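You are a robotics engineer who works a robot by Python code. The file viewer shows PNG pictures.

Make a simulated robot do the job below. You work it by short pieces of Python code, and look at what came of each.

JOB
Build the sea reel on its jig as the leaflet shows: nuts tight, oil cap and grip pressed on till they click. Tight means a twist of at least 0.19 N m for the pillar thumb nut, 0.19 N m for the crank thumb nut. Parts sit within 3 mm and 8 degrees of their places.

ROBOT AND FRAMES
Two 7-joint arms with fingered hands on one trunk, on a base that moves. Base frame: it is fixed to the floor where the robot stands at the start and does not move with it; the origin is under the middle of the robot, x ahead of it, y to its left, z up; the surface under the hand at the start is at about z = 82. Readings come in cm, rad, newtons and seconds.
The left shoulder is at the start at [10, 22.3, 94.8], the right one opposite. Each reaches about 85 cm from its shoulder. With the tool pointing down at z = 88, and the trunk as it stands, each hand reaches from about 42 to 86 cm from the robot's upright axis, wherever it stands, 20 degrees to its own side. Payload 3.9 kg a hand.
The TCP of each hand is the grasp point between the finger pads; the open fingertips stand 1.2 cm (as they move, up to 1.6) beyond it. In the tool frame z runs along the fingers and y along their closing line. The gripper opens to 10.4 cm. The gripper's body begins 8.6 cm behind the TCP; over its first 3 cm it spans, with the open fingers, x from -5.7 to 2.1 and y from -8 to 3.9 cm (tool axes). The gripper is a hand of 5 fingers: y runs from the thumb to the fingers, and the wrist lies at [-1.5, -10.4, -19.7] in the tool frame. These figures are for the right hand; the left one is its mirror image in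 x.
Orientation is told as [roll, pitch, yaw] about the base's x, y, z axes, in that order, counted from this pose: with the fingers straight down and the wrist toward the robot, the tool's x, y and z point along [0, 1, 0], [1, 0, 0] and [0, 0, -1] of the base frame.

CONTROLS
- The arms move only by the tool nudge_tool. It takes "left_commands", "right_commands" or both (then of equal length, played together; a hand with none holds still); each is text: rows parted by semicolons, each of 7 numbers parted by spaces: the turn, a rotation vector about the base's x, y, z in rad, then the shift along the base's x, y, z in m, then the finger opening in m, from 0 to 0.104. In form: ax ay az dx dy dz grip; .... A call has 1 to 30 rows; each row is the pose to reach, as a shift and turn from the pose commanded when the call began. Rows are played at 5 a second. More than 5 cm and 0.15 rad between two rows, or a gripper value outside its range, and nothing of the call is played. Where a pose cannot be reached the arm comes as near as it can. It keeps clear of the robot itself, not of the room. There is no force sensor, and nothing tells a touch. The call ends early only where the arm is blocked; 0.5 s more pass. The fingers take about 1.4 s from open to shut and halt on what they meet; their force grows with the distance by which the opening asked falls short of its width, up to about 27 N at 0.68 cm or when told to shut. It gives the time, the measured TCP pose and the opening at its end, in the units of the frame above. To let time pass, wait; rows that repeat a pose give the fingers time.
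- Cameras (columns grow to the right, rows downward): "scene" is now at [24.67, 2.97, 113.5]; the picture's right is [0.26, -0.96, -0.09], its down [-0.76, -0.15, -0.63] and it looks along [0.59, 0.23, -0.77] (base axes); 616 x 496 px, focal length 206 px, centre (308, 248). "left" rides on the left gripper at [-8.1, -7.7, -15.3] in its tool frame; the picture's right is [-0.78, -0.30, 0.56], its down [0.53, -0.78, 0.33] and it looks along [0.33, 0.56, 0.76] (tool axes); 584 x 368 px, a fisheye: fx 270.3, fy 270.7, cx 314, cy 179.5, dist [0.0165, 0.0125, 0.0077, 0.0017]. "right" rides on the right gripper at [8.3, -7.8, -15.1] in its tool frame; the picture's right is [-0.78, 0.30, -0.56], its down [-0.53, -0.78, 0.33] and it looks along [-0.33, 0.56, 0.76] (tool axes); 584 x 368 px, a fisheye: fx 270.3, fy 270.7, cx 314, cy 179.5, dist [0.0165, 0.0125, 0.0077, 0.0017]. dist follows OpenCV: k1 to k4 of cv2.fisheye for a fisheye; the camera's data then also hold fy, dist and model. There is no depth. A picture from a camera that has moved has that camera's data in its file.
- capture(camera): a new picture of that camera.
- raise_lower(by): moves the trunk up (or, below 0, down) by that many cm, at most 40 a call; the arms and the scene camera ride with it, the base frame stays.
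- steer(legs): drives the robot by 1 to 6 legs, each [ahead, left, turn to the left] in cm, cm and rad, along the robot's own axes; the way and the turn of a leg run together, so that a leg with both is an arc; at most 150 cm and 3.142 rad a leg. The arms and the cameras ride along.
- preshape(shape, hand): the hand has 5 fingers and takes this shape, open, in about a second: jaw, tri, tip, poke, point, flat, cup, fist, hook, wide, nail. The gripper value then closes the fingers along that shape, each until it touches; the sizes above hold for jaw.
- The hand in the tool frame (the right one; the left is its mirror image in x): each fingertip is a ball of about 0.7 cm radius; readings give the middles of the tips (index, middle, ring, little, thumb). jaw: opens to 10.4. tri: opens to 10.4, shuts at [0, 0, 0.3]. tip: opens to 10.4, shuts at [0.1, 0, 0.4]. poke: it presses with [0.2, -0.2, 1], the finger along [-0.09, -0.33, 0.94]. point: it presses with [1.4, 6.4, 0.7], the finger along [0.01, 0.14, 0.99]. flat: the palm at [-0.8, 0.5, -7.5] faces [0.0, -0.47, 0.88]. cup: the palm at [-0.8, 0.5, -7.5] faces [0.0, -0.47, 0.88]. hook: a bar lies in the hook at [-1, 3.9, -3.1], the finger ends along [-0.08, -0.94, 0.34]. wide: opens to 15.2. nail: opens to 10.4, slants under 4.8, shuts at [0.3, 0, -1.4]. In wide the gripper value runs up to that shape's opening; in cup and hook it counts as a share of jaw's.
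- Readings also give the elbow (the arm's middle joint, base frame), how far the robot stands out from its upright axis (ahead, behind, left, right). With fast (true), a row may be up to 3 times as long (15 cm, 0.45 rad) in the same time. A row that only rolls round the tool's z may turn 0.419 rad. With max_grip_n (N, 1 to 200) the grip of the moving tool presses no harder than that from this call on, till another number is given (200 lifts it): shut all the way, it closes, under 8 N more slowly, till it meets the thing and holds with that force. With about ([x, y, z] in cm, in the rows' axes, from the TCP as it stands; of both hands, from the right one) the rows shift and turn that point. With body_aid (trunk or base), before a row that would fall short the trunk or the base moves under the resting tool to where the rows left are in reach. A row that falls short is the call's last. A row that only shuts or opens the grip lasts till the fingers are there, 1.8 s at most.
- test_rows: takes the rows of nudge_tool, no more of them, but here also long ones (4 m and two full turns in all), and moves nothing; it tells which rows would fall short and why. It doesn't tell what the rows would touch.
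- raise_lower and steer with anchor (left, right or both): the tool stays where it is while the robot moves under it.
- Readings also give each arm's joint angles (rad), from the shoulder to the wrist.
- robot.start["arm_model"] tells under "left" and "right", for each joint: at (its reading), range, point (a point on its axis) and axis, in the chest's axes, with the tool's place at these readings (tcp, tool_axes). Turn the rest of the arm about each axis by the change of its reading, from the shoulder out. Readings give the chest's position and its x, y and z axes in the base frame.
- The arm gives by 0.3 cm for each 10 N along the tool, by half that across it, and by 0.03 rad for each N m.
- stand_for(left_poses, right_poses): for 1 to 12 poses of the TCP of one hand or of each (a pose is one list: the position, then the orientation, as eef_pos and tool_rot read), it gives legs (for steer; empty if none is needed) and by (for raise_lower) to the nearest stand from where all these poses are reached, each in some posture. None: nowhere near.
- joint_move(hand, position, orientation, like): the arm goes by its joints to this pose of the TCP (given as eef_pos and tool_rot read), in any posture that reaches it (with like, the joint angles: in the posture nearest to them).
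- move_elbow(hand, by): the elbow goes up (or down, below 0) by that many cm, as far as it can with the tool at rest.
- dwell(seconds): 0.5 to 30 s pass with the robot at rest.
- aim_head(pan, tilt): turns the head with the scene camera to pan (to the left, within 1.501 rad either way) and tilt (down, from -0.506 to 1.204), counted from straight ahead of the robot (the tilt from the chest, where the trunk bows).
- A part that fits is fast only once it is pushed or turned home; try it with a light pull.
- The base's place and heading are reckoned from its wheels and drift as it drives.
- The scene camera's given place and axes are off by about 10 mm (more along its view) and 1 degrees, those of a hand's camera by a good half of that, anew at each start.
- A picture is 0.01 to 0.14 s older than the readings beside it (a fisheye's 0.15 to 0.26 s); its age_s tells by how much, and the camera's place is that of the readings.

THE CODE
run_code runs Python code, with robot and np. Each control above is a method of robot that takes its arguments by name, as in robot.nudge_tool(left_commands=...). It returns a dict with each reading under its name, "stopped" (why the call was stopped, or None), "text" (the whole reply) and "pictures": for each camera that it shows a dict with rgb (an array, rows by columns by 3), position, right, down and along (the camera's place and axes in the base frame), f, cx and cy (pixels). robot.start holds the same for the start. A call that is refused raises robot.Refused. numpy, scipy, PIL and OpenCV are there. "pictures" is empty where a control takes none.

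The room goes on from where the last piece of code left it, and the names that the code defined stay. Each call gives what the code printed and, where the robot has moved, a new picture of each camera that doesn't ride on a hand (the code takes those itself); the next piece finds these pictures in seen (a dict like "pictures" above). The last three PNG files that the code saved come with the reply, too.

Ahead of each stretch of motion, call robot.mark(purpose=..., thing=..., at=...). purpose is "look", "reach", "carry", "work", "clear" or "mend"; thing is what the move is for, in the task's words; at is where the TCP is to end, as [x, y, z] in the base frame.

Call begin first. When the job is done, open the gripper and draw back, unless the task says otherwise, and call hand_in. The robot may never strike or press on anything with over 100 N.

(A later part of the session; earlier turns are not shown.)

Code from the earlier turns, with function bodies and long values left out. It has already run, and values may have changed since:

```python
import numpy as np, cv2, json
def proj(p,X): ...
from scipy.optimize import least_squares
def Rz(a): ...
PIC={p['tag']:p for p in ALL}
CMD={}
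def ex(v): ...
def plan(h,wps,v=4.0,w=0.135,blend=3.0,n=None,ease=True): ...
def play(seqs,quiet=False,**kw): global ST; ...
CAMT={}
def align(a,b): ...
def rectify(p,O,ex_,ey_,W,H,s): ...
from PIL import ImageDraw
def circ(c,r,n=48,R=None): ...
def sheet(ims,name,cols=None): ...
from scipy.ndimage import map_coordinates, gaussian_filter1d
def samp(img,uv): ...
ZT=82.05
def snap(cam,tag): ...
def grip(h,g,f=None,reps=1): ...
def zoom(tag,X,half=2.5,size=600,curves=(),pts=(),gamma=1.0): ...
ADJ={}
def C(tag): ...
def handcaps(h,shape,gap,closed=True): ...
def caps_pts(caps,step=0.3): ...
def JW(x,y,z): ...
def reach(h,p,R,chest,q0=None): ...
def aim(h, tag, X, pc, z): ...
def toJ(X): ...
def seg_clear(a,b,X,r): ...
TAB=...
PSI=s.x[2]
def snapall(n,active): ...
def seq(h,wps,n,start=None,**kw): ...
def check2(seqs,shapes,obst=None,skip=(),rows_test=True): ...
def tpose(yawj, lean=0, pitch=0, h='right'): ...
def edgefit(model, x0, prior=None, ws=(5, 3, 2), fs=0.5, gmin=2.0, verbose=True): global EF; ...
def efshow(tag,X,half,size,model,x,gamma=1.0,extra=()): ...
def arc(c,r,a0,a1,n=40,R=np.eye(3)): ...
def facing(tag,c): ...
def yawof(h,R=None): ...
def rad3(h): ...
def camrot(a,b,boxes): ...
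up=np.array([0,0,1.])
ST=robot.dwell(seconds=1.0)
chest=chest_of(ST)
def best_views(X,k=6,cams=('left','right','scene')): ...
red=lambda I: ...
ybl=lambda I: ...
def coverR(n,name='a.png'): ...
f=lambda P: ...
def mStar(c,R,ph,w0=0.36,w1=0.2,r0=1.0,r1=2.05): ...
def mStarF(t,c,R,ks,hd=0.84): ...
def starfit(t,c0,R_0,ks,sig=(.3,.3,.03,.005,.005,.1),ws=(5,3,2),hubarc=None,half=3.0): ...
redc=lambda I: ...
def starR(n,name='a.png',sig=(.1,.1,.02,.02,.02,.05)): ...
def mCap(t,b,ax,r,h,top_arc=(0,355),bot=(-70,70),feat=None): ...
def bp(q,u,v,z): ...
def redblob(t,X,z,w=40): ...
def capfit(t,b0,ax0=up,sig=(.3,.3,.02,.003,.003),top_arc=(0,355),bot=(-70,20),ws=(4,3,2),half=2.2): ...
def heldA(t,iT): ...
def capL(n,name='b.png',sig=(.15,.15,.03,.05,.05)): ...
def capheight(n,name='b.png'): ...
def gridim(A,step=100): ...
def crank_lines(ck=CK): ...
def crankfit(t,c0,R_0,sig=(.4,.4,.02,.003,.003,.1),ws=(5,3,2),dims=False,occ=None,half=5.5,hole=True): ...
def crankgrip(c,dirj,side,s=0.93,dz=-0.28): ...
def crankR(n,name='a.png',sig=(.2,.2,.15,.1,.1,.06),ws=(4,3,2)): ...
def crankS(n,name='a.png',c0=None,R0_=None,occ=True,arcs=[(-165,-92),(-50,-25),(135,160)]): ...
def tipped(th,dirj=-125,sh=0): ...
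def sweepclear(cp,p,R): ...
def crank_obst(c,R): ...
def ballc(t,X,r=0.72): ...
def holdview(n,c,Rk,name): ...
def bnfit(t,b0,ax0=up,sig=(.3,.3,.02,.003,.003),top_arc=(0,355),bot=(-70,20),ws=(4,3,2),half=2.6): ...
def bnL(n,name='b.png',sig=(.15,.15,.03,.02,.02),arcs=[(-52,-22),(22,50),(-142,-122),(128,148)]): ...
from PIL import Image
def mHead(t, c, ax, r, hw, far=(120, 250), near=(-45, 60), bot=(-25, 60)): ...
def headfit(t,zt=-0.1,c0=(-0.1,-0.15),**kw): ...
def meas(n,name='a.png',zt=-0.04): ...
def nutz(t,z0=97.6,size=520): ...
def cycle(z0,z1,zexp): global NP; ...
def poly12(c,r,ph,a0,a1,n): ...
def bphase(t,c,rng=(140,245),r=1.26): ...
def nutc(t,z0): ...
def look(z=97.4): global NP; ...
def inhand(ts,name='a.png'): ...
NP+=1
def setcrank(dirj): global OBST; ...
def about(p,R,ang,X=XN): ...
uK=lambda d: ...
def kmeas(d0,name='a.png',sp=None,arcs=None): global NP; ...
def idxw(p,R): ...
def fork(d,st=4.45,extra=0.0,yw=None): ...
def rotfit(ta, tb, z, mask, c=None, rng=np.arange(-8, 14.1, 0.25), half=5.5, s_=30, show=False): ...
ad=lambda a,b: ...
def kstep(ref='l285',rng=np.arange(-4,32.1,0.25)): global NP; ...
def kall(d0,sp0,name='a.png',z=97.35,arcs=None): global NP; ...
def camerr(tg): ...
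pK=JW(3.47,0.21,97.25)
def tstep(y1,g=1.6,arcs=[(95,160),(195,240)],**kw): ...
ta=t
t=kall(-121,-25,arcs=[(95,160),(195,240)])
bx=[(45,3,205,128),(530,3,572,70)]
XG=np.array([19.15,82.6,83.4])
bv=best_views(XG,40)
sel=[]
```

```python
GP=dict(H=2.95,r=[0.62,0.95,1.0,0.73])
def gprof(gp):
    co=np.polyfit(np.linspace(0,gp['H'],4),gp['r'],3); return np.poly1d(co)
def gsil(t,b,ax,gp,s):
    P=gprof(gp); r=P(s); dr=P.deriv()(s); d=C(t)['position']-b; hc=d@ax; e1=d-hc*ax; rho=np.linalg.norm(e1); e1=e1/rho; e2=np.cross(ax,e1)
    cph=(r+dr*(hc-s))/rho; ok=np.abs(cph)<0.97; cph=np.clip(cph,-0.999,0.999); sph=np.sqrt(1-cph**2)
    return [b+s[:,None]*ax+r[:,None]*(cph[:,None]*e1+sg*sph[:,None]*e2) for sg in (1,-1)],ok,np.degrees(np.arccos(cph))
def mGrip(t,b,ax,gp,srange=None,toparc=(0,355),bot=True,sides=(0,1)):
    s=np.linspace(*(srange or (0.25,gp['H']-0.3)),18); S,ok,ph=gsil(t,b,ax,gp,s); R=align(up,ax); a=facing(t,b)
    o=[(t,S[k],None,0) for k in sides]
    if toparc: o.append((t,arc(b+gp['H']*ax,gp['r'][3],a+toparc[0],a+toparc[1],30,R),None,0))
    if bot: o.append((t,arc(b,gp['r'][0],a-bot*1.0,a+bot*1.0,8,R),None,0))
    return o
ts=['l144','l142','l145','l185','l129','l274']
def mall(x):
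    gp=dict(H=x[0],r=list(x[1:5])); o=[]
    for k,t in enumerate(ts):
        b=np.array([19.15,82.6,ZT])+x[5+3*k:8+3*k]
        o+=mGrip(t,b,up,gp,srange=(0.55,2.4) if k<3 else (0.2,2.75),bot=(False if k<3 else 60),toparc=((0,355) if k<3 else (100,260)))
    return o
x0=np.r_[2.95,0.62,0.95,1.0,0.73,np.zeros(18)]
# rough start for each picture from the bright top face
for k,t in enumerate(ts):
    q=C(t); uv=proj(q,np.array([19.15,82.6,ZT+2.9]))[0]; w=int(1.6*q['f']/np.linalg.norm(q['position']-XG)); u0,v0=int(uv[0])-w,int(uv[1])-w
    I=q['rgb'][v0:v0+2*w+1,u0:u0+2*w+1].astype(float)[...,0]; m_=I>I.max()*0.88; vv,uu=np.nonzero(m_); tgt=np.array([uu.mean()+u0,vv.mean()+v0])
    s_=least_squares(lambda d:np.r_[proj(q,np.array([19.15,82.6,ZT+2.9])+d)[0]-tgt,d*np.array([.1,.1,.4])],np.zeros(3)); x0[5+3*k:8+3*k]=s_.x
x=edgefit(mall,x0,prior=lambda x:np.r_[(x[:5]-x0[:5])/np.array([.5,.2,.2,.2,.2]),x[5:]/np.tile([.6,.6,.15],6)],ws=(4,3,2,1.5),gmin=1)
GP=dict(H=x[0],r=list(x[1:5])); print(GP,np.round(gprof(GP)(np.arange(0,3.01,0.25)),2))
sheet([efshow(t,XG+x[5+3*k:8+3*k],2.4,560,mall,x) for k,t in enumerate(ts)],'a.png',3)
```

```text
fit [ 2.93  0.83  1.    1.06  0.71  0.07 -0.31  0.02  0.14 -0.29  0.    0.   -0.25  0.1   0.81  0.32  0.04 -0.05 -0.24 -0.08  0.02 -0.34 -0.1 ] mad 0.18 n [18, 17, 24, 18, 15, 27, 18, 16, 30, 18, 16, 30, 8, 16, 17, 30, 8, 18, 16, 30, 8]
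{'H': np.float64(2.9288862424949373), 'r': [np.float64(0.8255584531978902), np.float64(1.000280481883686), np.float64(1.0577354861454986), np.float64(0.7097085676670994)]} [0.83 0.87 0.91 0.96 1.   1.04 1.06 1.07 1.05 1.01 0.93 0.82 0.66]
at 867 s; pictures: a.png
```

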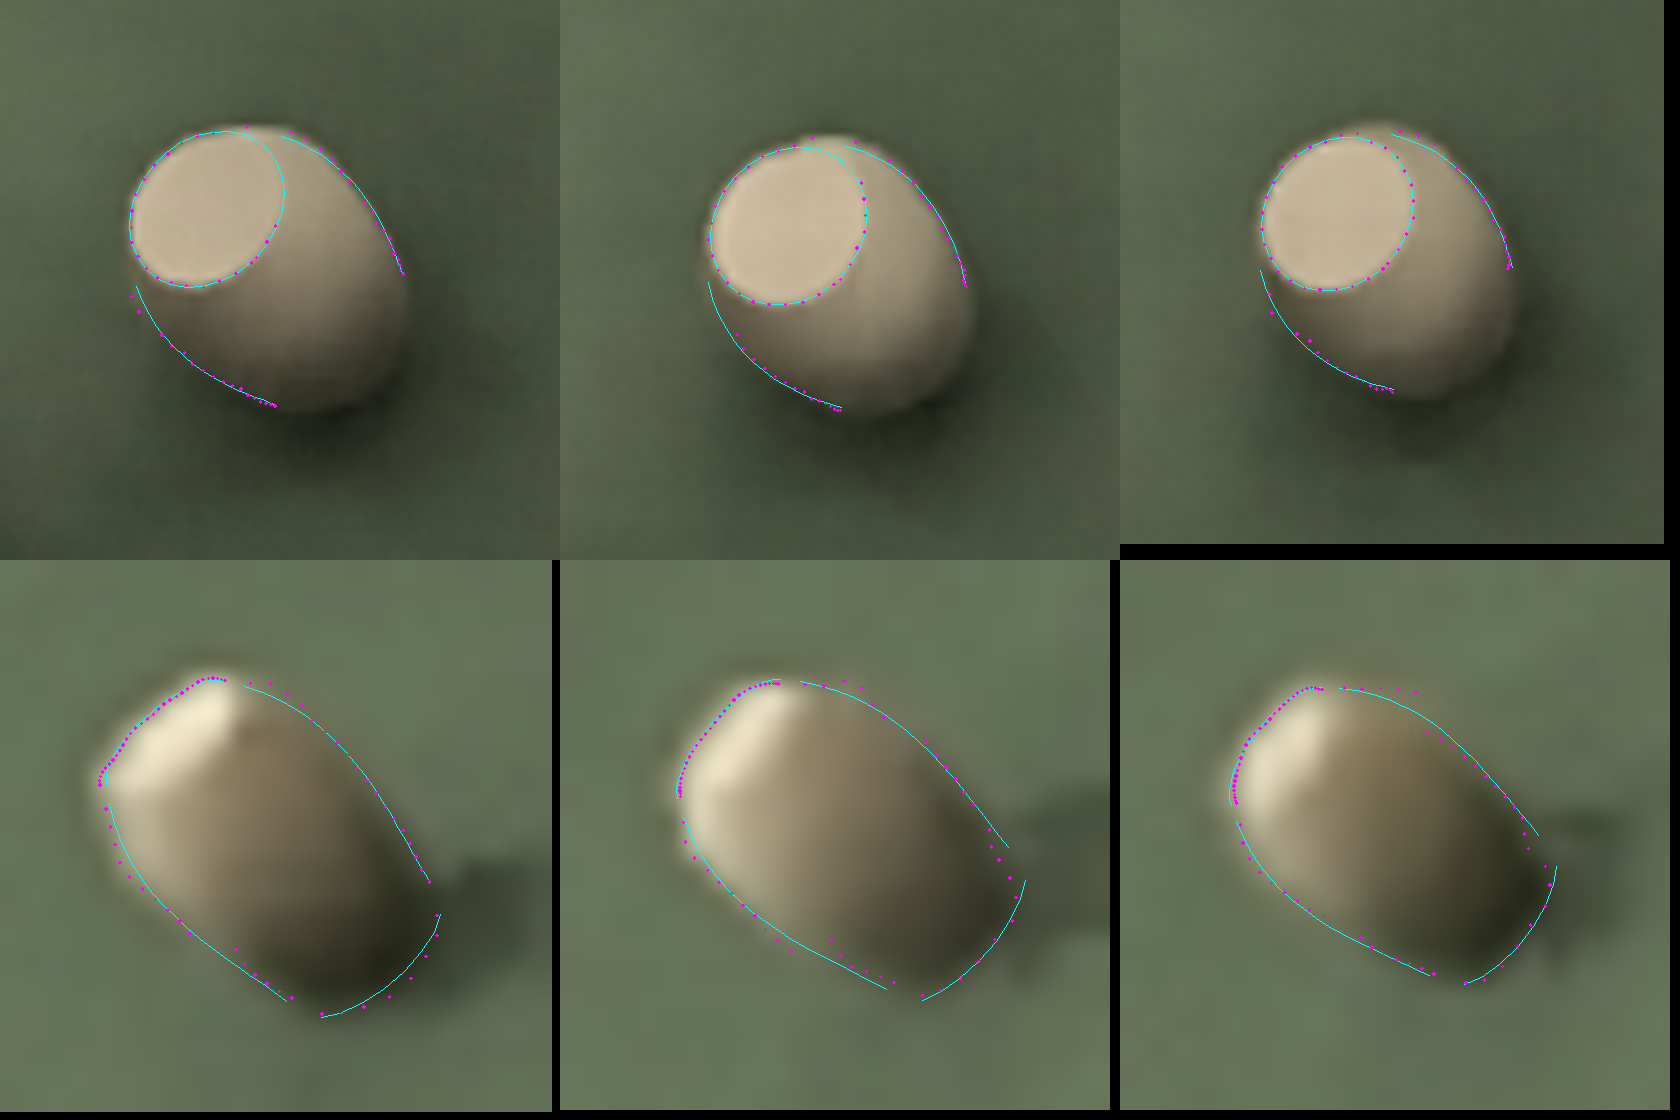

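View /workdir/runs/start0/a.png

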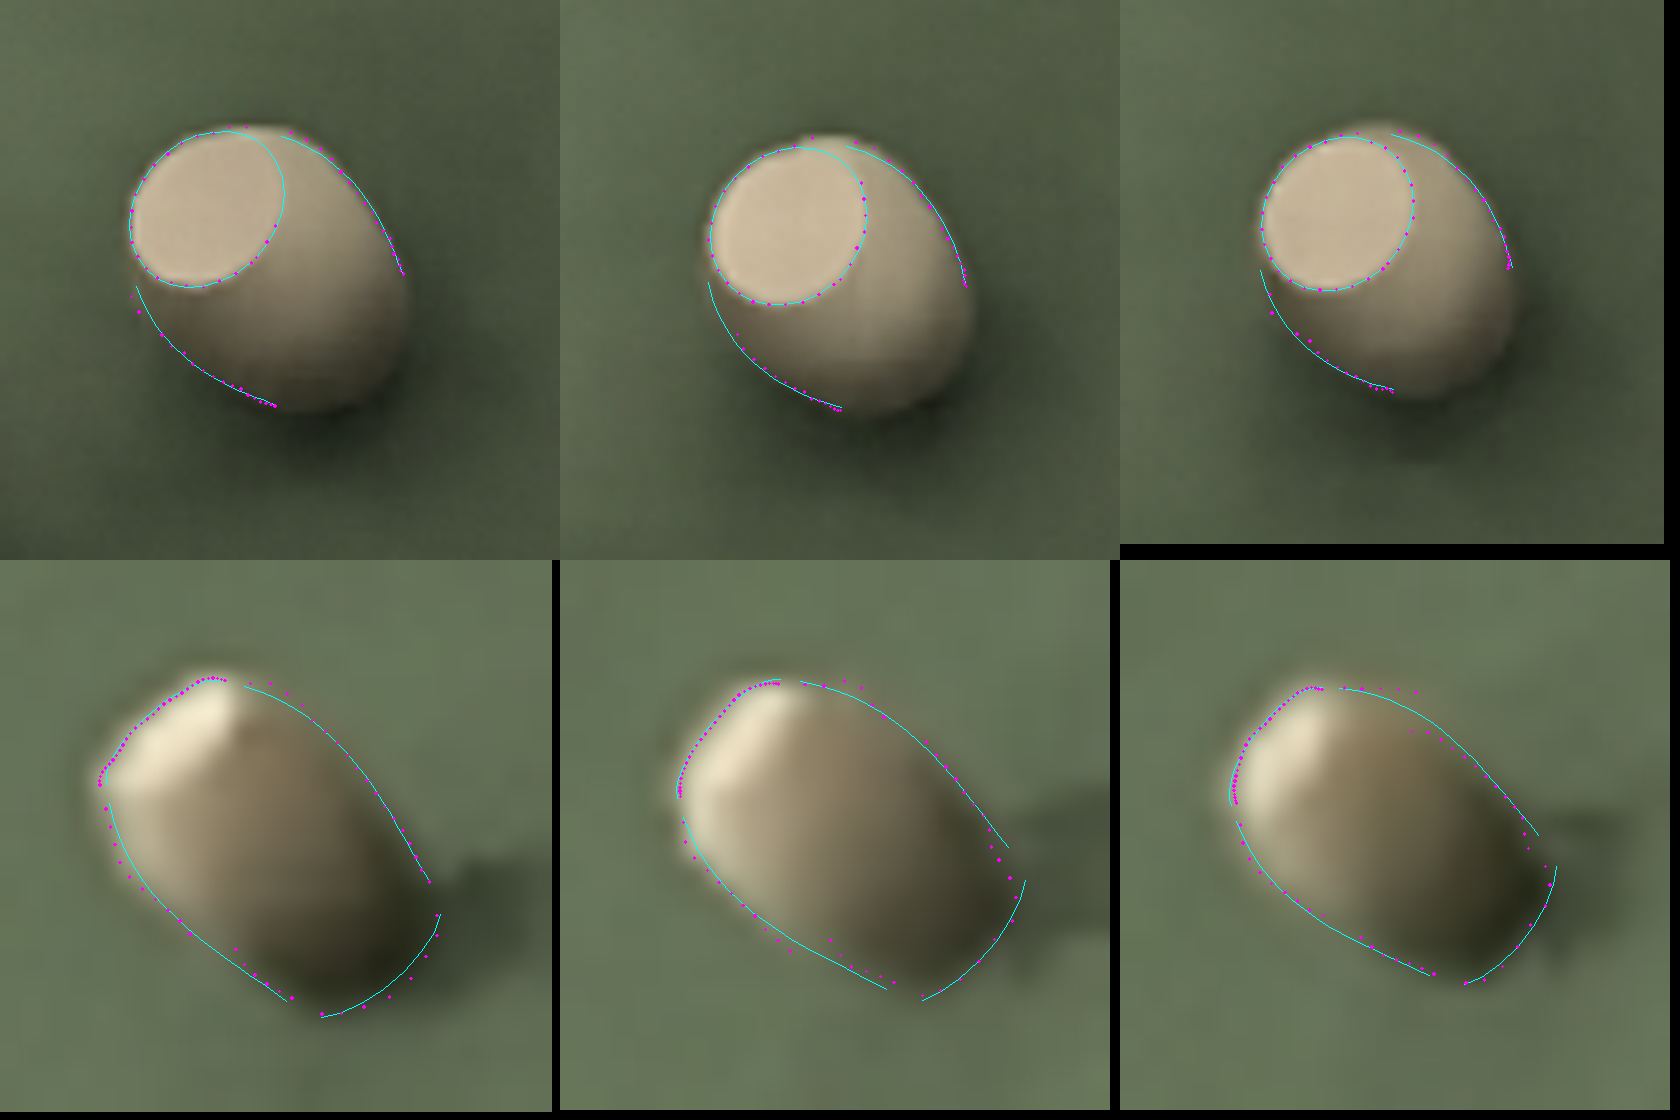

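```python
setcrank(-120.8)
XG=np.array([19.23,82.3,ZT]); TAB['gripiv']=((19.23,82.3),1.1,85.0)
XPIN=JW(3.5,0.05,0)+4.98*uK(-120.8); print('pin',XPIN,toJ(XPIN))
print([round(yawof('left',PIC[t]['tool'][1])) for t in ('l142','l144','l145')])
pR,RR=CMD['right']
for yw in (-60,-30,0,30):
    q,e=reach('left',XG+[0,0,2.05],tpose(yw,h='left'),chest); print(yw,np.round(q,2),round(e,3))
pRo=pR-7.5*RR[:,2]+0.5*RR[:,1]
cam=pRo+RR@CAMT['right'][0]; d_=cam-(XPIN+[0,0,97.5]); print('cam az',np.degrees(np.arctan2(d_[1],d_[0])-PSI),'el',np.degrees(np.arctan2(d_[2],np.hypot(*d_[:2]))),np.linalg.norm(d_))
```

```text
pin [38.89 29.48  0.  ] [[ 0.95 -4.23  0.  ]]
[-95, -95, -95]
-60 [ 2.48  2.15 -1.96  1.73  1.87 -1.76 -1.28] 0.002
-30 [ 2.57  2.34 -1.88  1.91  1.64 -1.65 -0.81] 0.005
0 [ 2.66  2.48 -1.86  2.12  1.32 -1.61 -0.32] 0.006
30 [ 2.7   2.54 -1.92  2.31  0.96 -1.65  0.21] 0.002
cam az -103.91986125095667 el 1.422746445231753 25.29856170569074
at 867 s; pictures: none, as the robot has not moved
```

```python
RLg=tpose(-60,h='left')
pl=CMD['left'][0]
pHov=XG+[0,0,5.6]
sl=plan('left',[(pl+[0,0,4.0],CMD['left'][1],3.4),(np.array([34,50,101.]),tpose(-66,h='left'),3.9),(XG+[1.5,-4,10],RLg,4.4),(pHov,RLg,4.4)],v=4.0,blend=2.5)
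sr=[(pR+0.35*RR[:,1]-0.1*RR[:,2],RR,2.8),(pR+0.5*RR[:,1]-1.2*RR[:,2],RR,2.8)]
sr+=seq('right',[(pRo,RR,2.8)],7,start=sr[-1],v=1.6)
check2({'left':sl,'right':sr},{'left':('tri',3.4,False),'right':('tip',2.8,False)},skip=('crank',))
cp=caps_pts(handcaps('right','tip',2.8),0.4); k_=np.array([x not in('cam','wrist') for x in cp[2]])
print('sight',[round(seg_clear(XPIN+[0,0,z],cam,pRo+cp[0][k_]@RR.T,cp[1][k_]),2) for z in (96,97.4,99)])
print([np.round(x[0],1).tolist() for x in sl])
```

```text
16 rows {'left': (0.4, 'bnut', 'itip', 0), 'right': (0.22, 'kpin', 'itip', 0), 'both': (2.2, 0)}
every row is in reach
sight [np.float64(1.76), np.float64(0.77), np.float64(-0.29)]
[[40.6, 34.4, 99.8], [39.3, 37.5, 101.2], [37.8, 41.1, 101.1], [36.2, 44.7, 101.1], [34.7, 48.4, 101.0], [33.1, 51.9, 100.4], [31.5, 55.4, 99.3], [29.9, 58.8, 98.2], [28.3, 62.2, 97.1], [26.7, 65.7, 96.0], [25.0, 69.1, 95.0], [23.4, 72.5, 93.9], [21.8, 76.0, 92.8], [20.4, 79.2, 91.0], [19.6, 81.3, 88.8], [19.2, 82.3, 87.7]]
at 867 s; pictures: scene
```

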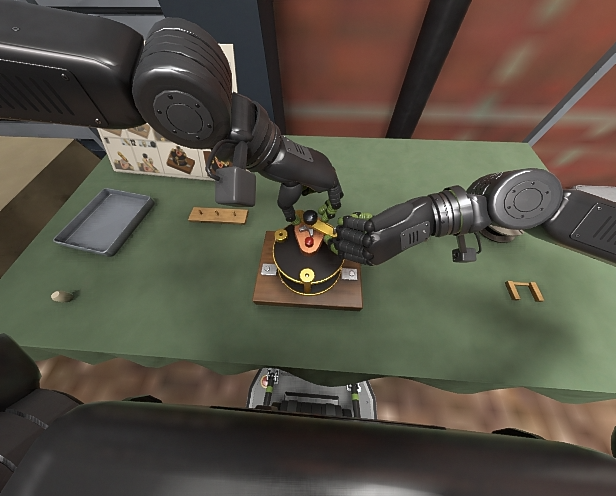

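```python
def sight(p,g=2.8):
    cp=caps_pts(handcaps('right','tip',g),0.4); k_=np.array([x not in('cam','wrist') for x in cp[2]]); cam=p+RR@CAMT['right'][0]
    return [round(float(seg_clear(XPIN+[0,0,z],cam,p+cp[0][k_]@RR.T,cp[1][k_])),2) for z in (96,97.4,99,100)]
pRo=pR-7.5*RR[:,2]+0.5*RR[:,1]-[0,0,2.2]; print(sight(pRo),toJ(pRo))
sl=[(pl+[0,0,1.2],CMD['left'][1],3.4)]+sl
sr=sr[:2]+seq('right',[(pR-3.5*RR[:,2]+0.5*RR[:,1],RR,2.8),(pRo,RR,2.8)],7,start=sr[1],v=1.6)
check2({'left':sl,'right':sr},{'left':('tri',3.4,False),'right':('tip',2.8,False)},skip=('crank',))
robot.mark(purpose='reach',thing='grip',at=[float(v) for v in pHov])
play({'left':sl+[sl[-1]],'right':sr})
snapall(NP,'left'); n=NP; NP+=1; t='l%d'%n
def gripfit(t,b0,ax0=up,sig=(.5,.5,.03,.003,.003),ws=(6,4,2,1.5),half=2.6,size=700,**kw):
    m=lambda x:mGrip(t,b0+x[:3]+1.7*(ax0-ex(np.r_[x[3:5],0])@ax0),ex(np.r_[x[3:5],0])@ax0,GP,**kw)
    x=edgefit(m,np.zeros(5),prior=lambda x:x/np.array(sig),ws=ws,gmin=1)
    ax=ex(np.r_[x[3:5],0])@ax0; b=b0+x[:3]+1.7*(ax0-ax); pm,Rm=PIC[t]['tool']; iT=(Rm.T@(b-pm-ADJ.get(t,0)),Rm.T@ax)
    print(t,'grip bottom',b,toJ(b),'in tool',iT[0],np.round(iT[1],3),'axis jig',np.round(Rz(-PSI)@ax,3))
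    return b,ax,iT,efshow(t,b+1.5*up,half,size,m,x)
b,ax,iT,im=gripfit(t,XG,srange=(0.55,2.4),bot=False)
sheet([im,zoom('r%d'%n,XPIN+[0,0,96.8],4,800,curves=[(circ(XPIN+[0,0,96],0.28),'red'),(circ(XPIN+[0,0,97.35],0.28),'red')],gamma=0.7)],'a.png')
```

```text
[0.22, -0.46, -0.27, -0.57] [[ -2.33 -10.11  97.09]]
17 rows {'left': (0.41, 'bnut', 'itip', 0), 'right': (0.22, 'kpin', 'itip', 0), 'both': (2.0, 0)}
every row is in reach
left t=872.0 pos [19.23 82.2  87.65] err [ 0.  -0.1 -0. ] rerr [ 0.04 -0.41 -0.08] gap 4.23
right t=872.0 pos [36.55 23.   96.97] err [-0.07 -0.14 -0.12] rerr [-0.05 -0.04  0.04] gap 2.82
fit [ 0.03 -0.03 -0.    0.   -0.  ] mad 0.34 n [13, 18, 25]
l298 grip bottom [19.26 82.27 82.05] [[-9.82 51.06 82.05]] in tool [-0.03 -0.09  5.62] [ 0.01  0.   -1.  ] axis jig [-0. -0.  1.]
at 872 s; pictures: scene, a.png
```

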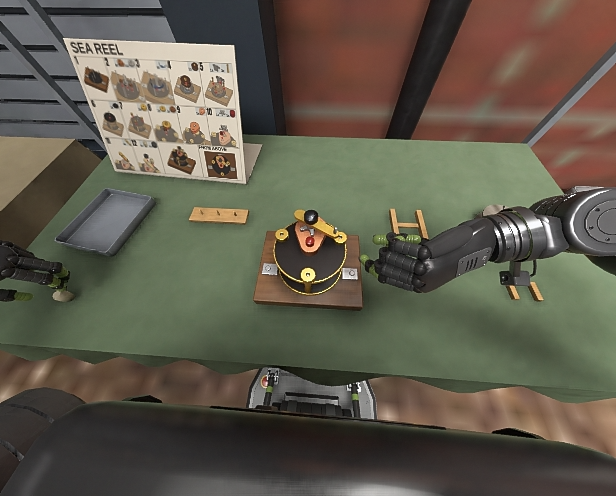

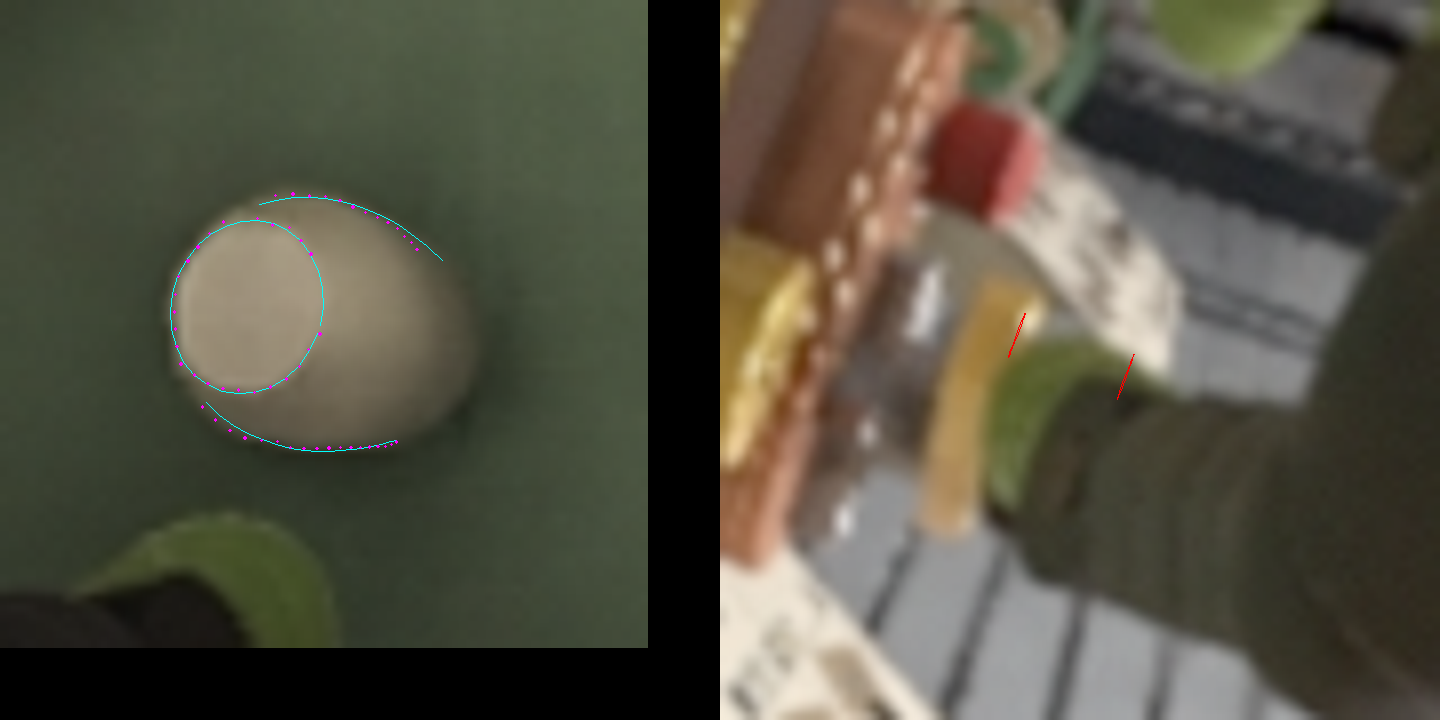

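```python
res=[]
for g in (2.8,6,9,10.4):
    for dz in (0,2,4):
        for dy in (-2,0,2):
            p=pRo+[0,0,dz]+dy*RR[:,1]; s_=sight(p,g); res.append((round(min(s_[:3]),2),g,dz,dy,s_))
res.sort(reverse=True); 
for r in res[:14]: print(r)
```

```text
(2.78, 10.4, 4, -2, [4.04, 3.46, 2.78, 2.35])
(2.72, 9, 4, -2, [4.01, 3.42, 2.72, 2.28])
(2.57, 6, 4, -2, [3.94, 3.31, 2.57, 2.1])
(2.56, 10.4, 4, 0, [3.96, 3.32, 2.56, 2.08])
(2.49, 9, 4, 0, [3.92, 3.26, 2.49, 2.0])
(2.3, 10.4, 4, 2, [3.75, 3.01, 2.3, 1.91])
(1.91, 10.4, 2, -2, [3.21, 2.61, 1.91, 1.48])
(1.84, 9, 2, -2, [3.16, 2.55, 1.84, 1.41])
(1.76, 9, 4, 2, [3.42, 2.6, 1.76, 1.37])
(1.69, 6, 4, 0, [3.36, 2.54, 1.69, 1.29])
(1.64, 6, 2, -2, [3.03, 2.38, 1.64, 1.19])
(1.61, 10.4, 2, 0, [3.04, 2.37, 1.61, 1.14])
(1.56, 2.8, 4, -2, [3.28, 2.44, 1.56, 1.13])
(1.51, 9, 2, 0, [2.97, 2.29, 1.51, 1.02])
at 872 s; pictures: none, as the robot has not moved
```

```python
pG=aim('left',t,b,[0,-0.1,0],ZT+2.05); print(pG)
sl=seq('left',[(pG+[0,0,1.2],RLg,4.0),(pG,RLg,3.4)],6,v=1.2)
pRo2=pRo+[0,0,3.0]
sr=seq('right',[(pRo2,RR,9.0)],6,v=1.2)
robot.mark(purpose='reach',thing='grip',at=[float(v) for v in pG])
play({'left':sl,'right':sr})
snap('left','l%d'%NP); t='l%d'%NP; NP+=1
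b,ax,iT,im=gripfit(t,b,srange=(0.55,2.4),bot=False,sides=(),ws=(4,2,1.5))
if np.linalg.norm(iT[0][:2]-[0,-0.1])<0.25:
    grip('left',0,7,3)
    snapall(NP,'left'); n=NP; NP+=1; t='l%d'%n
    b,ax,iT,im2=gripfit(t,b,srange=(0.55,2.4),bot=False,sides=(),ws=(4,2,1.5)); print(rad3('left'))
    sheet([im,im2,zoom('r%d'%n,XPIN+[0,0,96.8],4,800,curves=[(circ(XPIN+[0,0,96],0.28),'red'),(circ(XPIN+[0,0,97.35],0.28),'red')],gamma=0.7)],'a.png')
```

```text
[19.25 82.29 84.09]
left t=873.6 pos [19.28 82.18 84.04] err [ 0.03 -0.11 -0.05] rerr [ 0.04 -0.41 -0.08] gap 3.35
right t=873.6 pos [36.48 23.21 99.96] err [-0.14  0.07 -0.13] rerr [-0.05 -0.04 -0.01] gap 9.09
fit [-0.33  0.04 -0.01 -0.    0.  ] mad 0.18 n [25]
l299 grip bottom [18.93 82.31 82.04] [[-10.14  51.15  82.04]] in tool [-0.26 -0.33  2.03] [ 0.01  0.   -1.  ] axis jig [ 0. -0.  1.]
at 874 s; pictures: scene
```

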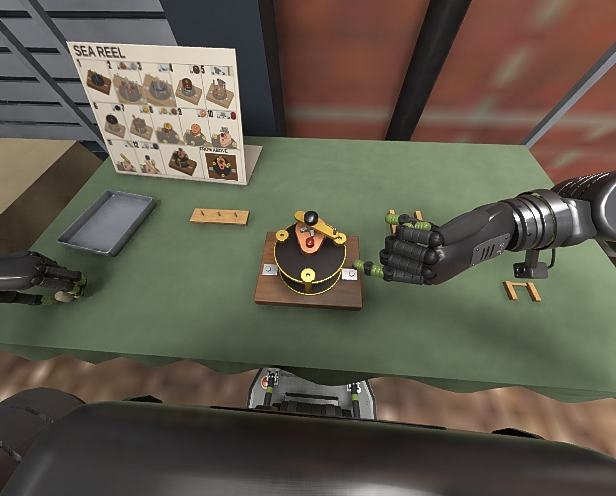

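```python
snapall(NP,'left'); n=NP; NP+=1; t='l%d'%n
b,ax,iT,im=gripfit(t,np.array([19.15,82.3,ZT]),srange=(0.55,2.4),bot=False,ws=(5,3,2,1.5))
sheet([efshow('l299',b+1.5*up,2.6,700,lambda x:mGrip('l299',b,up,GP,srange=(0.55,2.4),bot=False),0),im,zoom('r%d'%n,XPIN+[0,0,96.8],4,800,curves=[(circ(XPIN+[0,0,96],0.28),'red'),(circ(XPIN+[0,0,97.35],0.28),'red')],gamma=0.7)],'a.png')
print(ST['left_fingertips'])
```

```text
fit [-0.19  0.03 -0.02  0.   -0.  ] mad 0.37 n [17, 16, 24]
l300 grip bottom [18.96 82.33 82.03] [[-10.11  51.16  82.03]] in tool [-0.22 -0.33  2.04] [ 0.01  0.   -1.  ] axis jig [-0. -0.  1.]
[[-0.88, 2.49, 0.4], [0.92, 2.42, 0.43], [2.53, -0.67, -5.54], [3.81, -0.76, -6.07], [-0.01, -2.34, 0.33]]
at 874 s; pictures: none, as the robot has not moved
```

View /workdir/runs/start0/a.png

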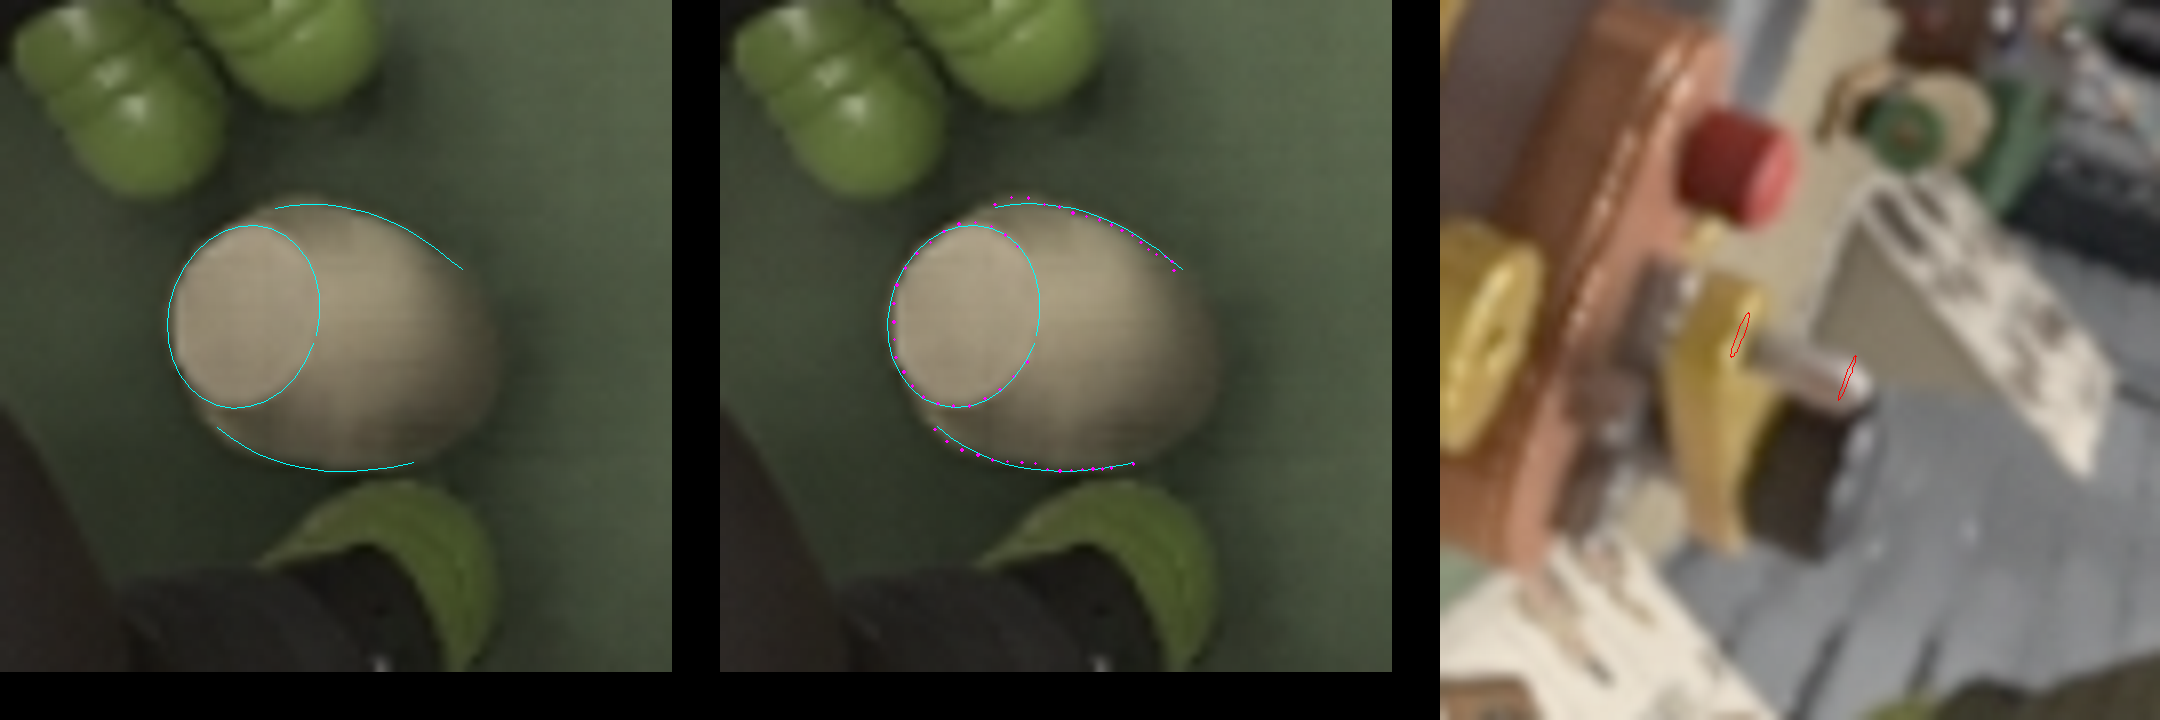

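```python
sheet([Image.fromarray(PIC[t_]['rgb']).resize((1051,662),Image.LANCZOS) for t_ in ('l298','l300')],'a.png')
for t_ in ('l298','l299','l300'): camerr(t_); print(PIC[t_]['tool'][0],PIC[t_]['st']['chest position'] if 'chest position' in PIC[t_]['st'] else '')
```

```text
l298 [ 0.13 -0.09  0.02] [ 0.13 -0.33 -0.09]
[19.31 82.21 87.66] [5.93, 25.81, 106.85]
l299 [ 0.12 -0.05  0.  ] [ 0.2  -0.33 -0.09]
[19.33 82.21 84.07] [5.69, 25.95, 107.21]
l300 [ 0.12 -0.05  0.  ] [ 0.2  -0.33 -0.09]
[19.33 82.21 84.07] [5.69, 25.95, 107.21]
at 874 s; pictures: none, as the robot has not moved
```

View /workdir/runs/start0/a.png

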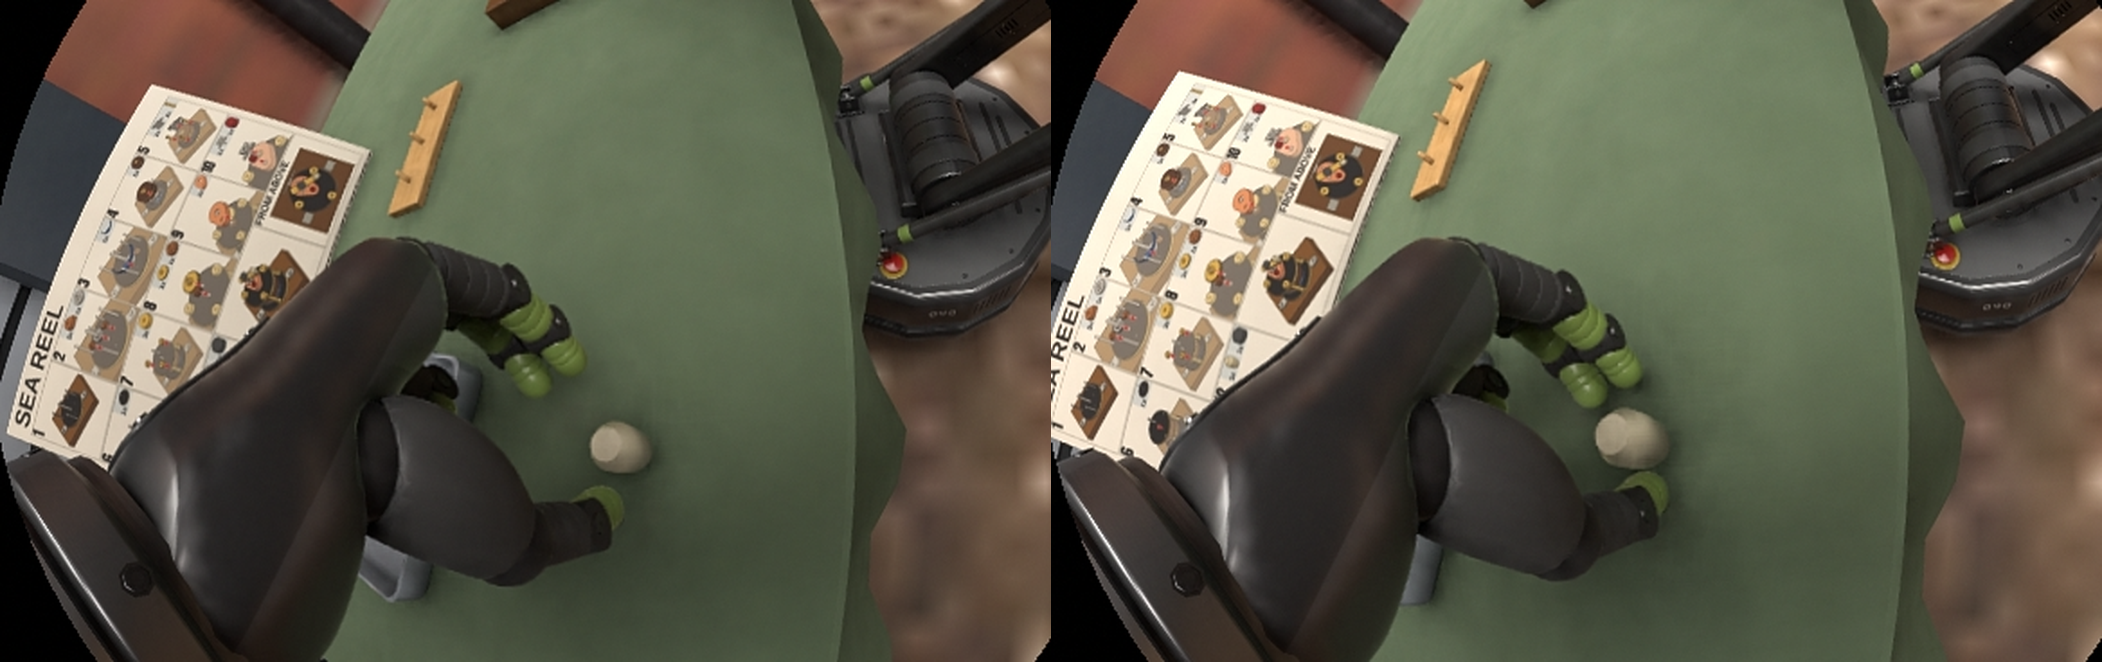

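```python
for t_ in ('l298','l300'):
    q=C(t_); out=[]
    for y_ in (72,76,80,84,88):
        xs=np.linspace(4,14,201); Xs=np.c_[xs,0*xs+y_,0*xs+ZT]
        I=np.mean([samp(q['rgb'],proj(q,Xs+[0,dy,0])[None])[0].astype(float).sum(1) for dy in np.linspace(-1,1,9)],0)
        G=np.gradient(gaussian_filter1d(I,2)); j=np.argmax(G); out.append(round(float(xs[j]),2))
    print(t_,q['position'],out)
```

```text
l298 [  9.06  82.3  101.98] [11.4, 10.3, 10.0, 9.35, 8.75]
l300 [ 9.08 82.29 98.39] [11.25, 10.05, 9.85, 9.25, 8.65]
at 874 s; pictures: none, as the robot has not moved
```

```python
pG2=CMD['left'][0]+[-0.23,0.03,0]
robot.mark(purpose='reach',thing='grip',at=[float(v) for v in pG2])
play({'left':[(pG2,RLg,3.35),(pG2,RLg,2.9),(pG2,RLg,0),(pG2,RLg,0),(pG2,RLg,0)]},max_grip_n=7)
snapall(NP,'left'); n=NP; NP+=1; t='l%d'%n
b,ax,iT,im=gripfit(t,PIC[t]['tool'][0]+[-0.08,0.05,-2.04],sig=(.3,.3,.03,.05,.05),srange=(0.55,2.4),bot=False,ws=(4,3,2,1.5)); print(rad3('left'),ST['left_fingertips'])
sheet([im,zoom(t,b+1.5*up,2.6,700)],'a.png')
```

```text
left t=875.8 pos [19.03 82.12 84.04] err [ 0.01 -0.2  -0.05] rerr [ 0.04 -0.41 -0.08] gap 1.59
fit [ 0.15  0.16 -0.    0.01  0.03] mad 0.49 n [18, 14, 23]
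l301 grip bottom [19.09 82.39 82.06] [[-9.97 51.2  82.06]] in tool [ 0.13 -0.17  2.04] [ 0.03  0.03 -1.  ] axis jig [ 0.03 -0.01  1.  ]
(array([ 0.21, -0.16]), 1.53) [[-0.8, 1.0, 0.34], [0.84, 1.24, 0.42], [2.43, -0.73, -5.98], [3.6, -0.76, -6.64], [0.03, -1.68, 0.27]]
at 876 s; pictures: scene, a.png
```

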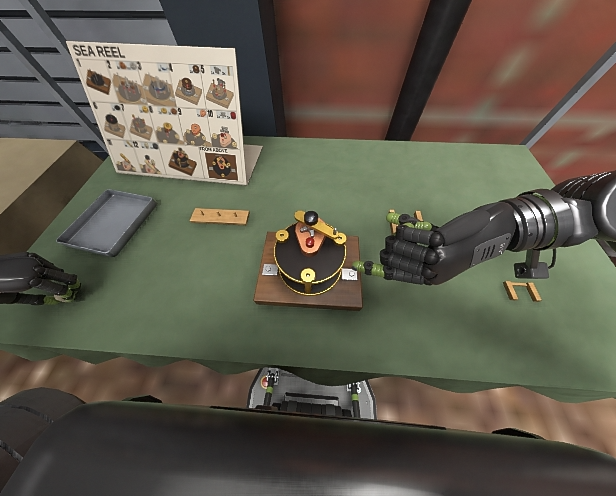

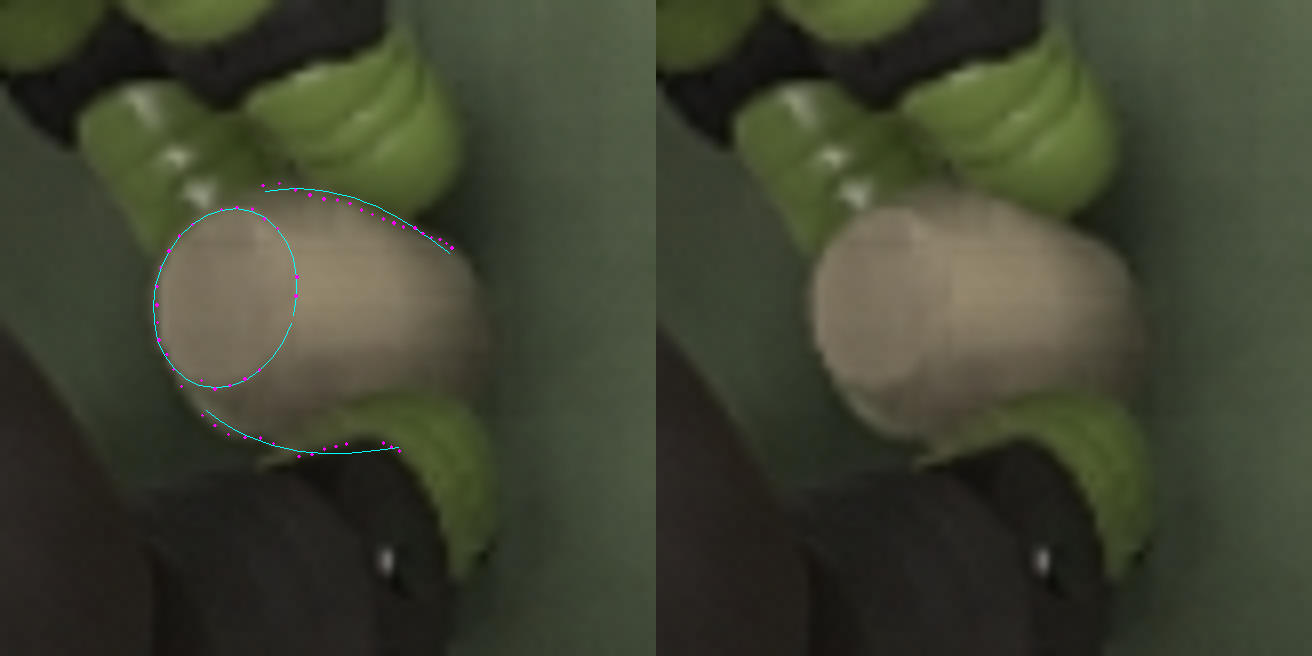

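```python
inG=iT; TAB.pop('gripiv',None)
p0=CMD['left'][0]
pH=XPIN+Rz(PSI)@np.array([-0.05,-0.08,0])+[0,0,100.4]
sl=[(p0+[0,0,0.8],RLg,0)]
sl+=seq('left',[(p0+[0,0,4.5],RLg,0),(np.array([24,68,97.]),RLg,0),(np.array([33,43,103.2]),RLg,0),(pH+[0,0,2.6],RLg,0),(pH,RLg,0)],None,start=sl[0],v=3.6,blend=2.5)
check2({'left':sl},{'left':('tri',1.6,True),'right':('tip',9,False)})
print([np.round(x[0],1).tolist() for x in sl])
robot.mark(purpose='carry',thing='grip',at=[float(v) for v in pH])
play({'left':sl+[sl[-1]]})
snapall(NP,'left'); n=NP; NP+=1
cv=[(circ(XPIN+[0,0,96],0.28),'red'),(circ(XPIN+[0,0,97.35],0.28),'red')]
tl,tr,ts_='l%d'%n,'r%d'%n,'s%d'%n
sheet([zoom(tl,XPIN+[0,0,97.5],5,800,curves=cv,gamma=0.7),zoom(tr,XPIN+[0,0,98],3.5,800,curves=cv,gamma=0.7),zoom(ts_,XPIN+[0,0,98],4,640,curves=cv,gamma=0.7)],'a.png')
```

```text
21 rows {'left': (1.18, 'table', 'mtip', 0), 'right': (99,), 'both': (4.7, 20)}
every row is in reach
[[19.0, 82.3, 84.9], [19.0, 82.3, 87.1], [19.7, 80.3, 89.7], [20.7, 77.5, 91.4], [21.7, 74.7, 93.1], [22.7, 71.9, 94.7], [23.6, 69.0, 96.3], [24.7, 66.0, 97.5], [25.8, 62.9, 98.3], [27.0, 59.7, 99.0], [28.1, 56.6, 99.8], [29.2, 53.5, 100.6], [30.4, 50.3, 101.4], [31.5, 47.2, 102.2], [32.6, 44.1, 102.9], [33.9, 40.9, 103.2], [35.2, 37.8, 103.1], [36.6, 34.6, 103.1], [38.0, 31.5, 103.0], [38.9, 29.4, 101.8], [38.9, 29.4, 100.4]]
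left t=881.3 pos [ 38.92  29.25 100.36] err [ 0.06 -0.14 -0.04] rerr [ 0.01 -0.29 -0.02] gap 1.34
at 881 s; pictures: scene
```

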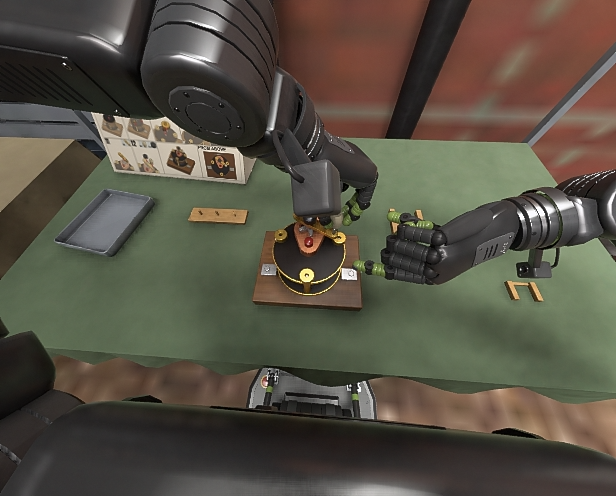

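View /workdir/runs/start0/a.png

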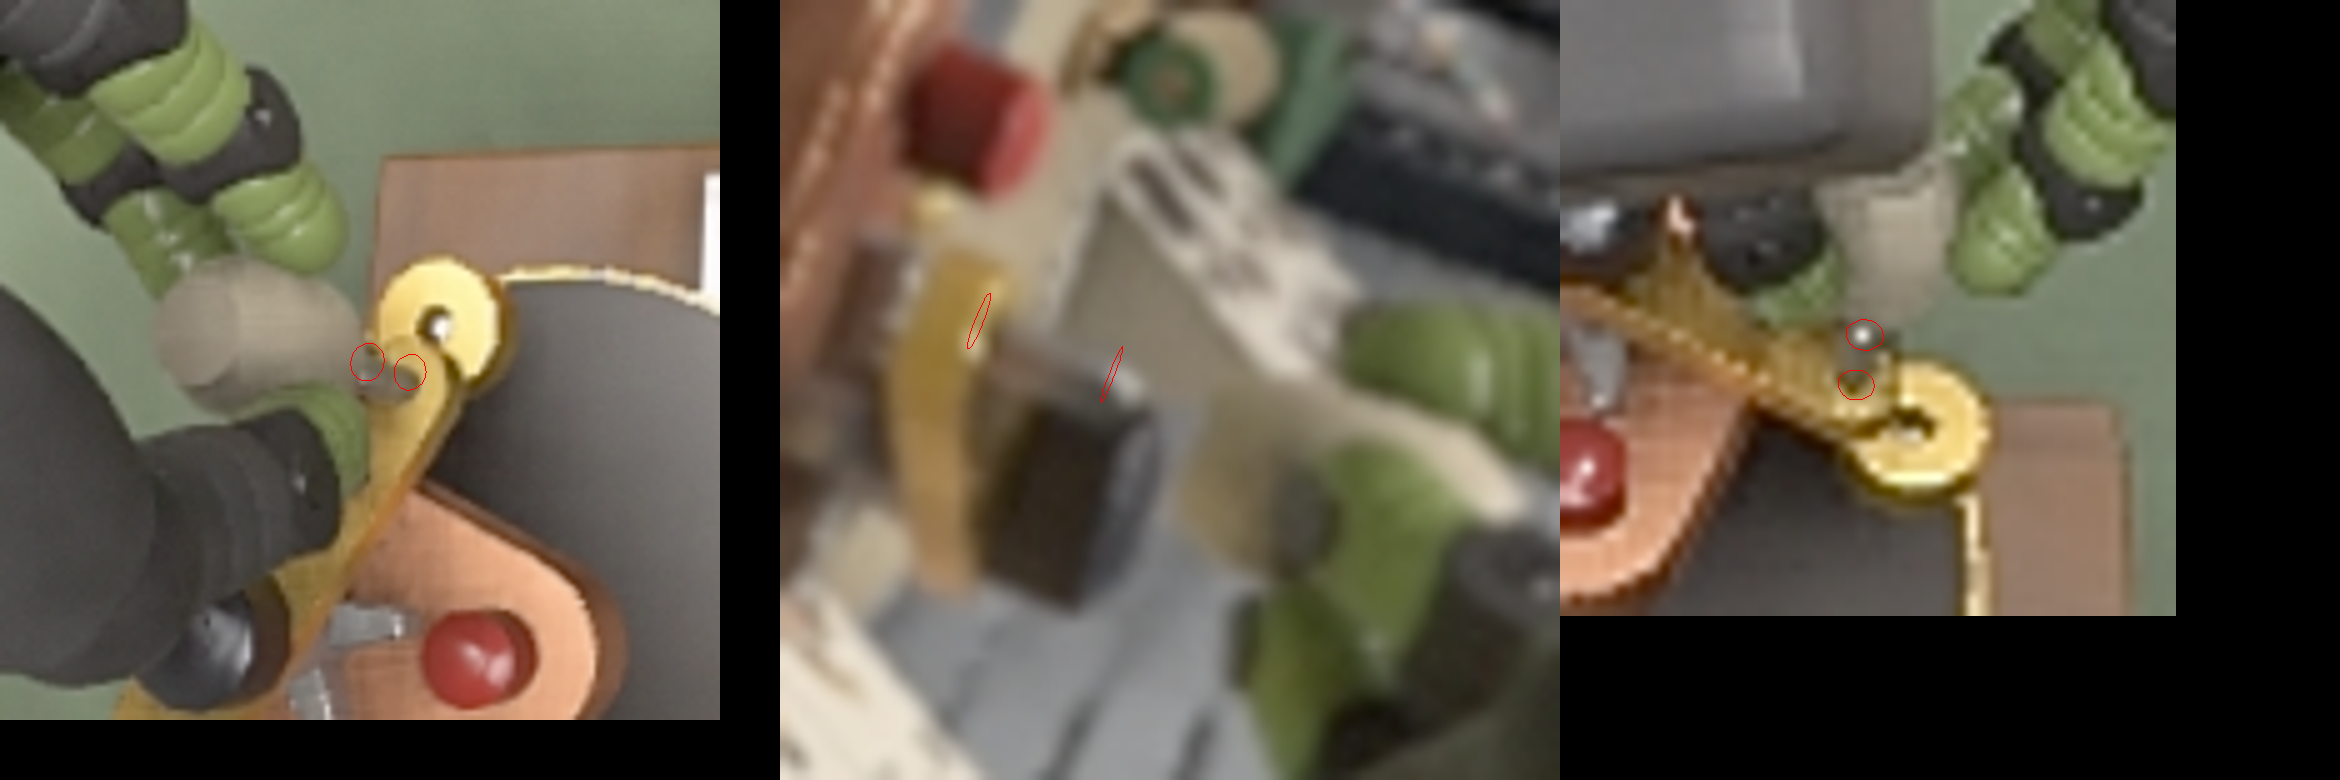

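```python
def side(t,X,z0=95,z1=102,hw=2.6,s=100,curves=(),gamma=0.8,sat=1.0):
    q=C(t); d=q['position']-X; d[2]=0; d/=np.linalg.norm(d); r=np.cross(up,d)      # r = picture's right
    O=np.r_[X[:2],z1]-hw*r; im=rectify(q,O,r,-up,2*hw,z1-z0,s).astype(float)
    m=im.mean(2,keepdims=True); im=np.clip(m+(im-m)*sat,0,255); im=Image.fromarray(((im/255.)**gamma*255).astype(np.uint8)); dr=ImageDraw.Draw(im)
    for z in range(int(np.ceil(z0)),int(z1)+1): dr.line([0,(z1-z)*s,14,(z1-z)*s],fill='white'); dr.text((16,(z1-z)*s-5),str(z),fill='white')
    for zz in np.arange(z0,z1,0.25): dr.line([hw*s,(z1-zz)*s,hw*s,(z1-zz)*s-5],fill='red')
    for Xc,col in curves:
        o=q['position']; lam=((O-o)@d)/((Xc-o)@d); P=o+(Xc-o)*lam[:,None]; dr.line([(float((p_-O)@r*s),float((z1-p_[2])*s)) for p_ in P],fill=col)
    print(t,'right =',np.round(np.degrees(np.arctan2(r[1],r[0])-PSI)))
    return im
snapall(NP,'left'); n=NP; NP+=1; tl,tr,ts_='l%d'%n,'r%d'%n,'s%d'%n
print(ST['left_fingertips'],rad3('left'))
b0,ax0=heldA(tl,inG)
b,ax,iT,im=gripfit(tl,b0,ax0,sig=(.2,.2,.1,.08,.08),srange=(0.55,2.4),bot=False,ws=(4,3,2,1.5),sides=(1,))
sheet([im,side(tr,XPIN,sat=1.8),side('r300',XPIN,sat=1.8),side(ts_,XPIN,z0=93,z1=103,s=70,sat=1.5)],'a.png')
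```

```text
[[-0.8, 1.0, 0.34], [0.88, 1.33, 0.37], [2.52, -0.51, -6.38], [3.7, -0.59, -7.08], [0.03, -1.68, 0.27]] (array([ 0.29, -0.13]), 1.57)
fit [ 0.    0.05 -0.03 -0.06  0.03] mad 0.31 n [10, 28]
l303 grip bottom [38.94 29.47 98.3 ] [[ 0.99 -4.25 98.3 ]] in tool [ 0.06 -0.17  2.06] [ 0.09  0.01 -1.  ] axis jig [0.08 0.04 1.  ]
r303 right = -15.0
r300 right = -15.0
s303 right = -98.0
at 881 s; pictures: none, as the robot has not moved
```

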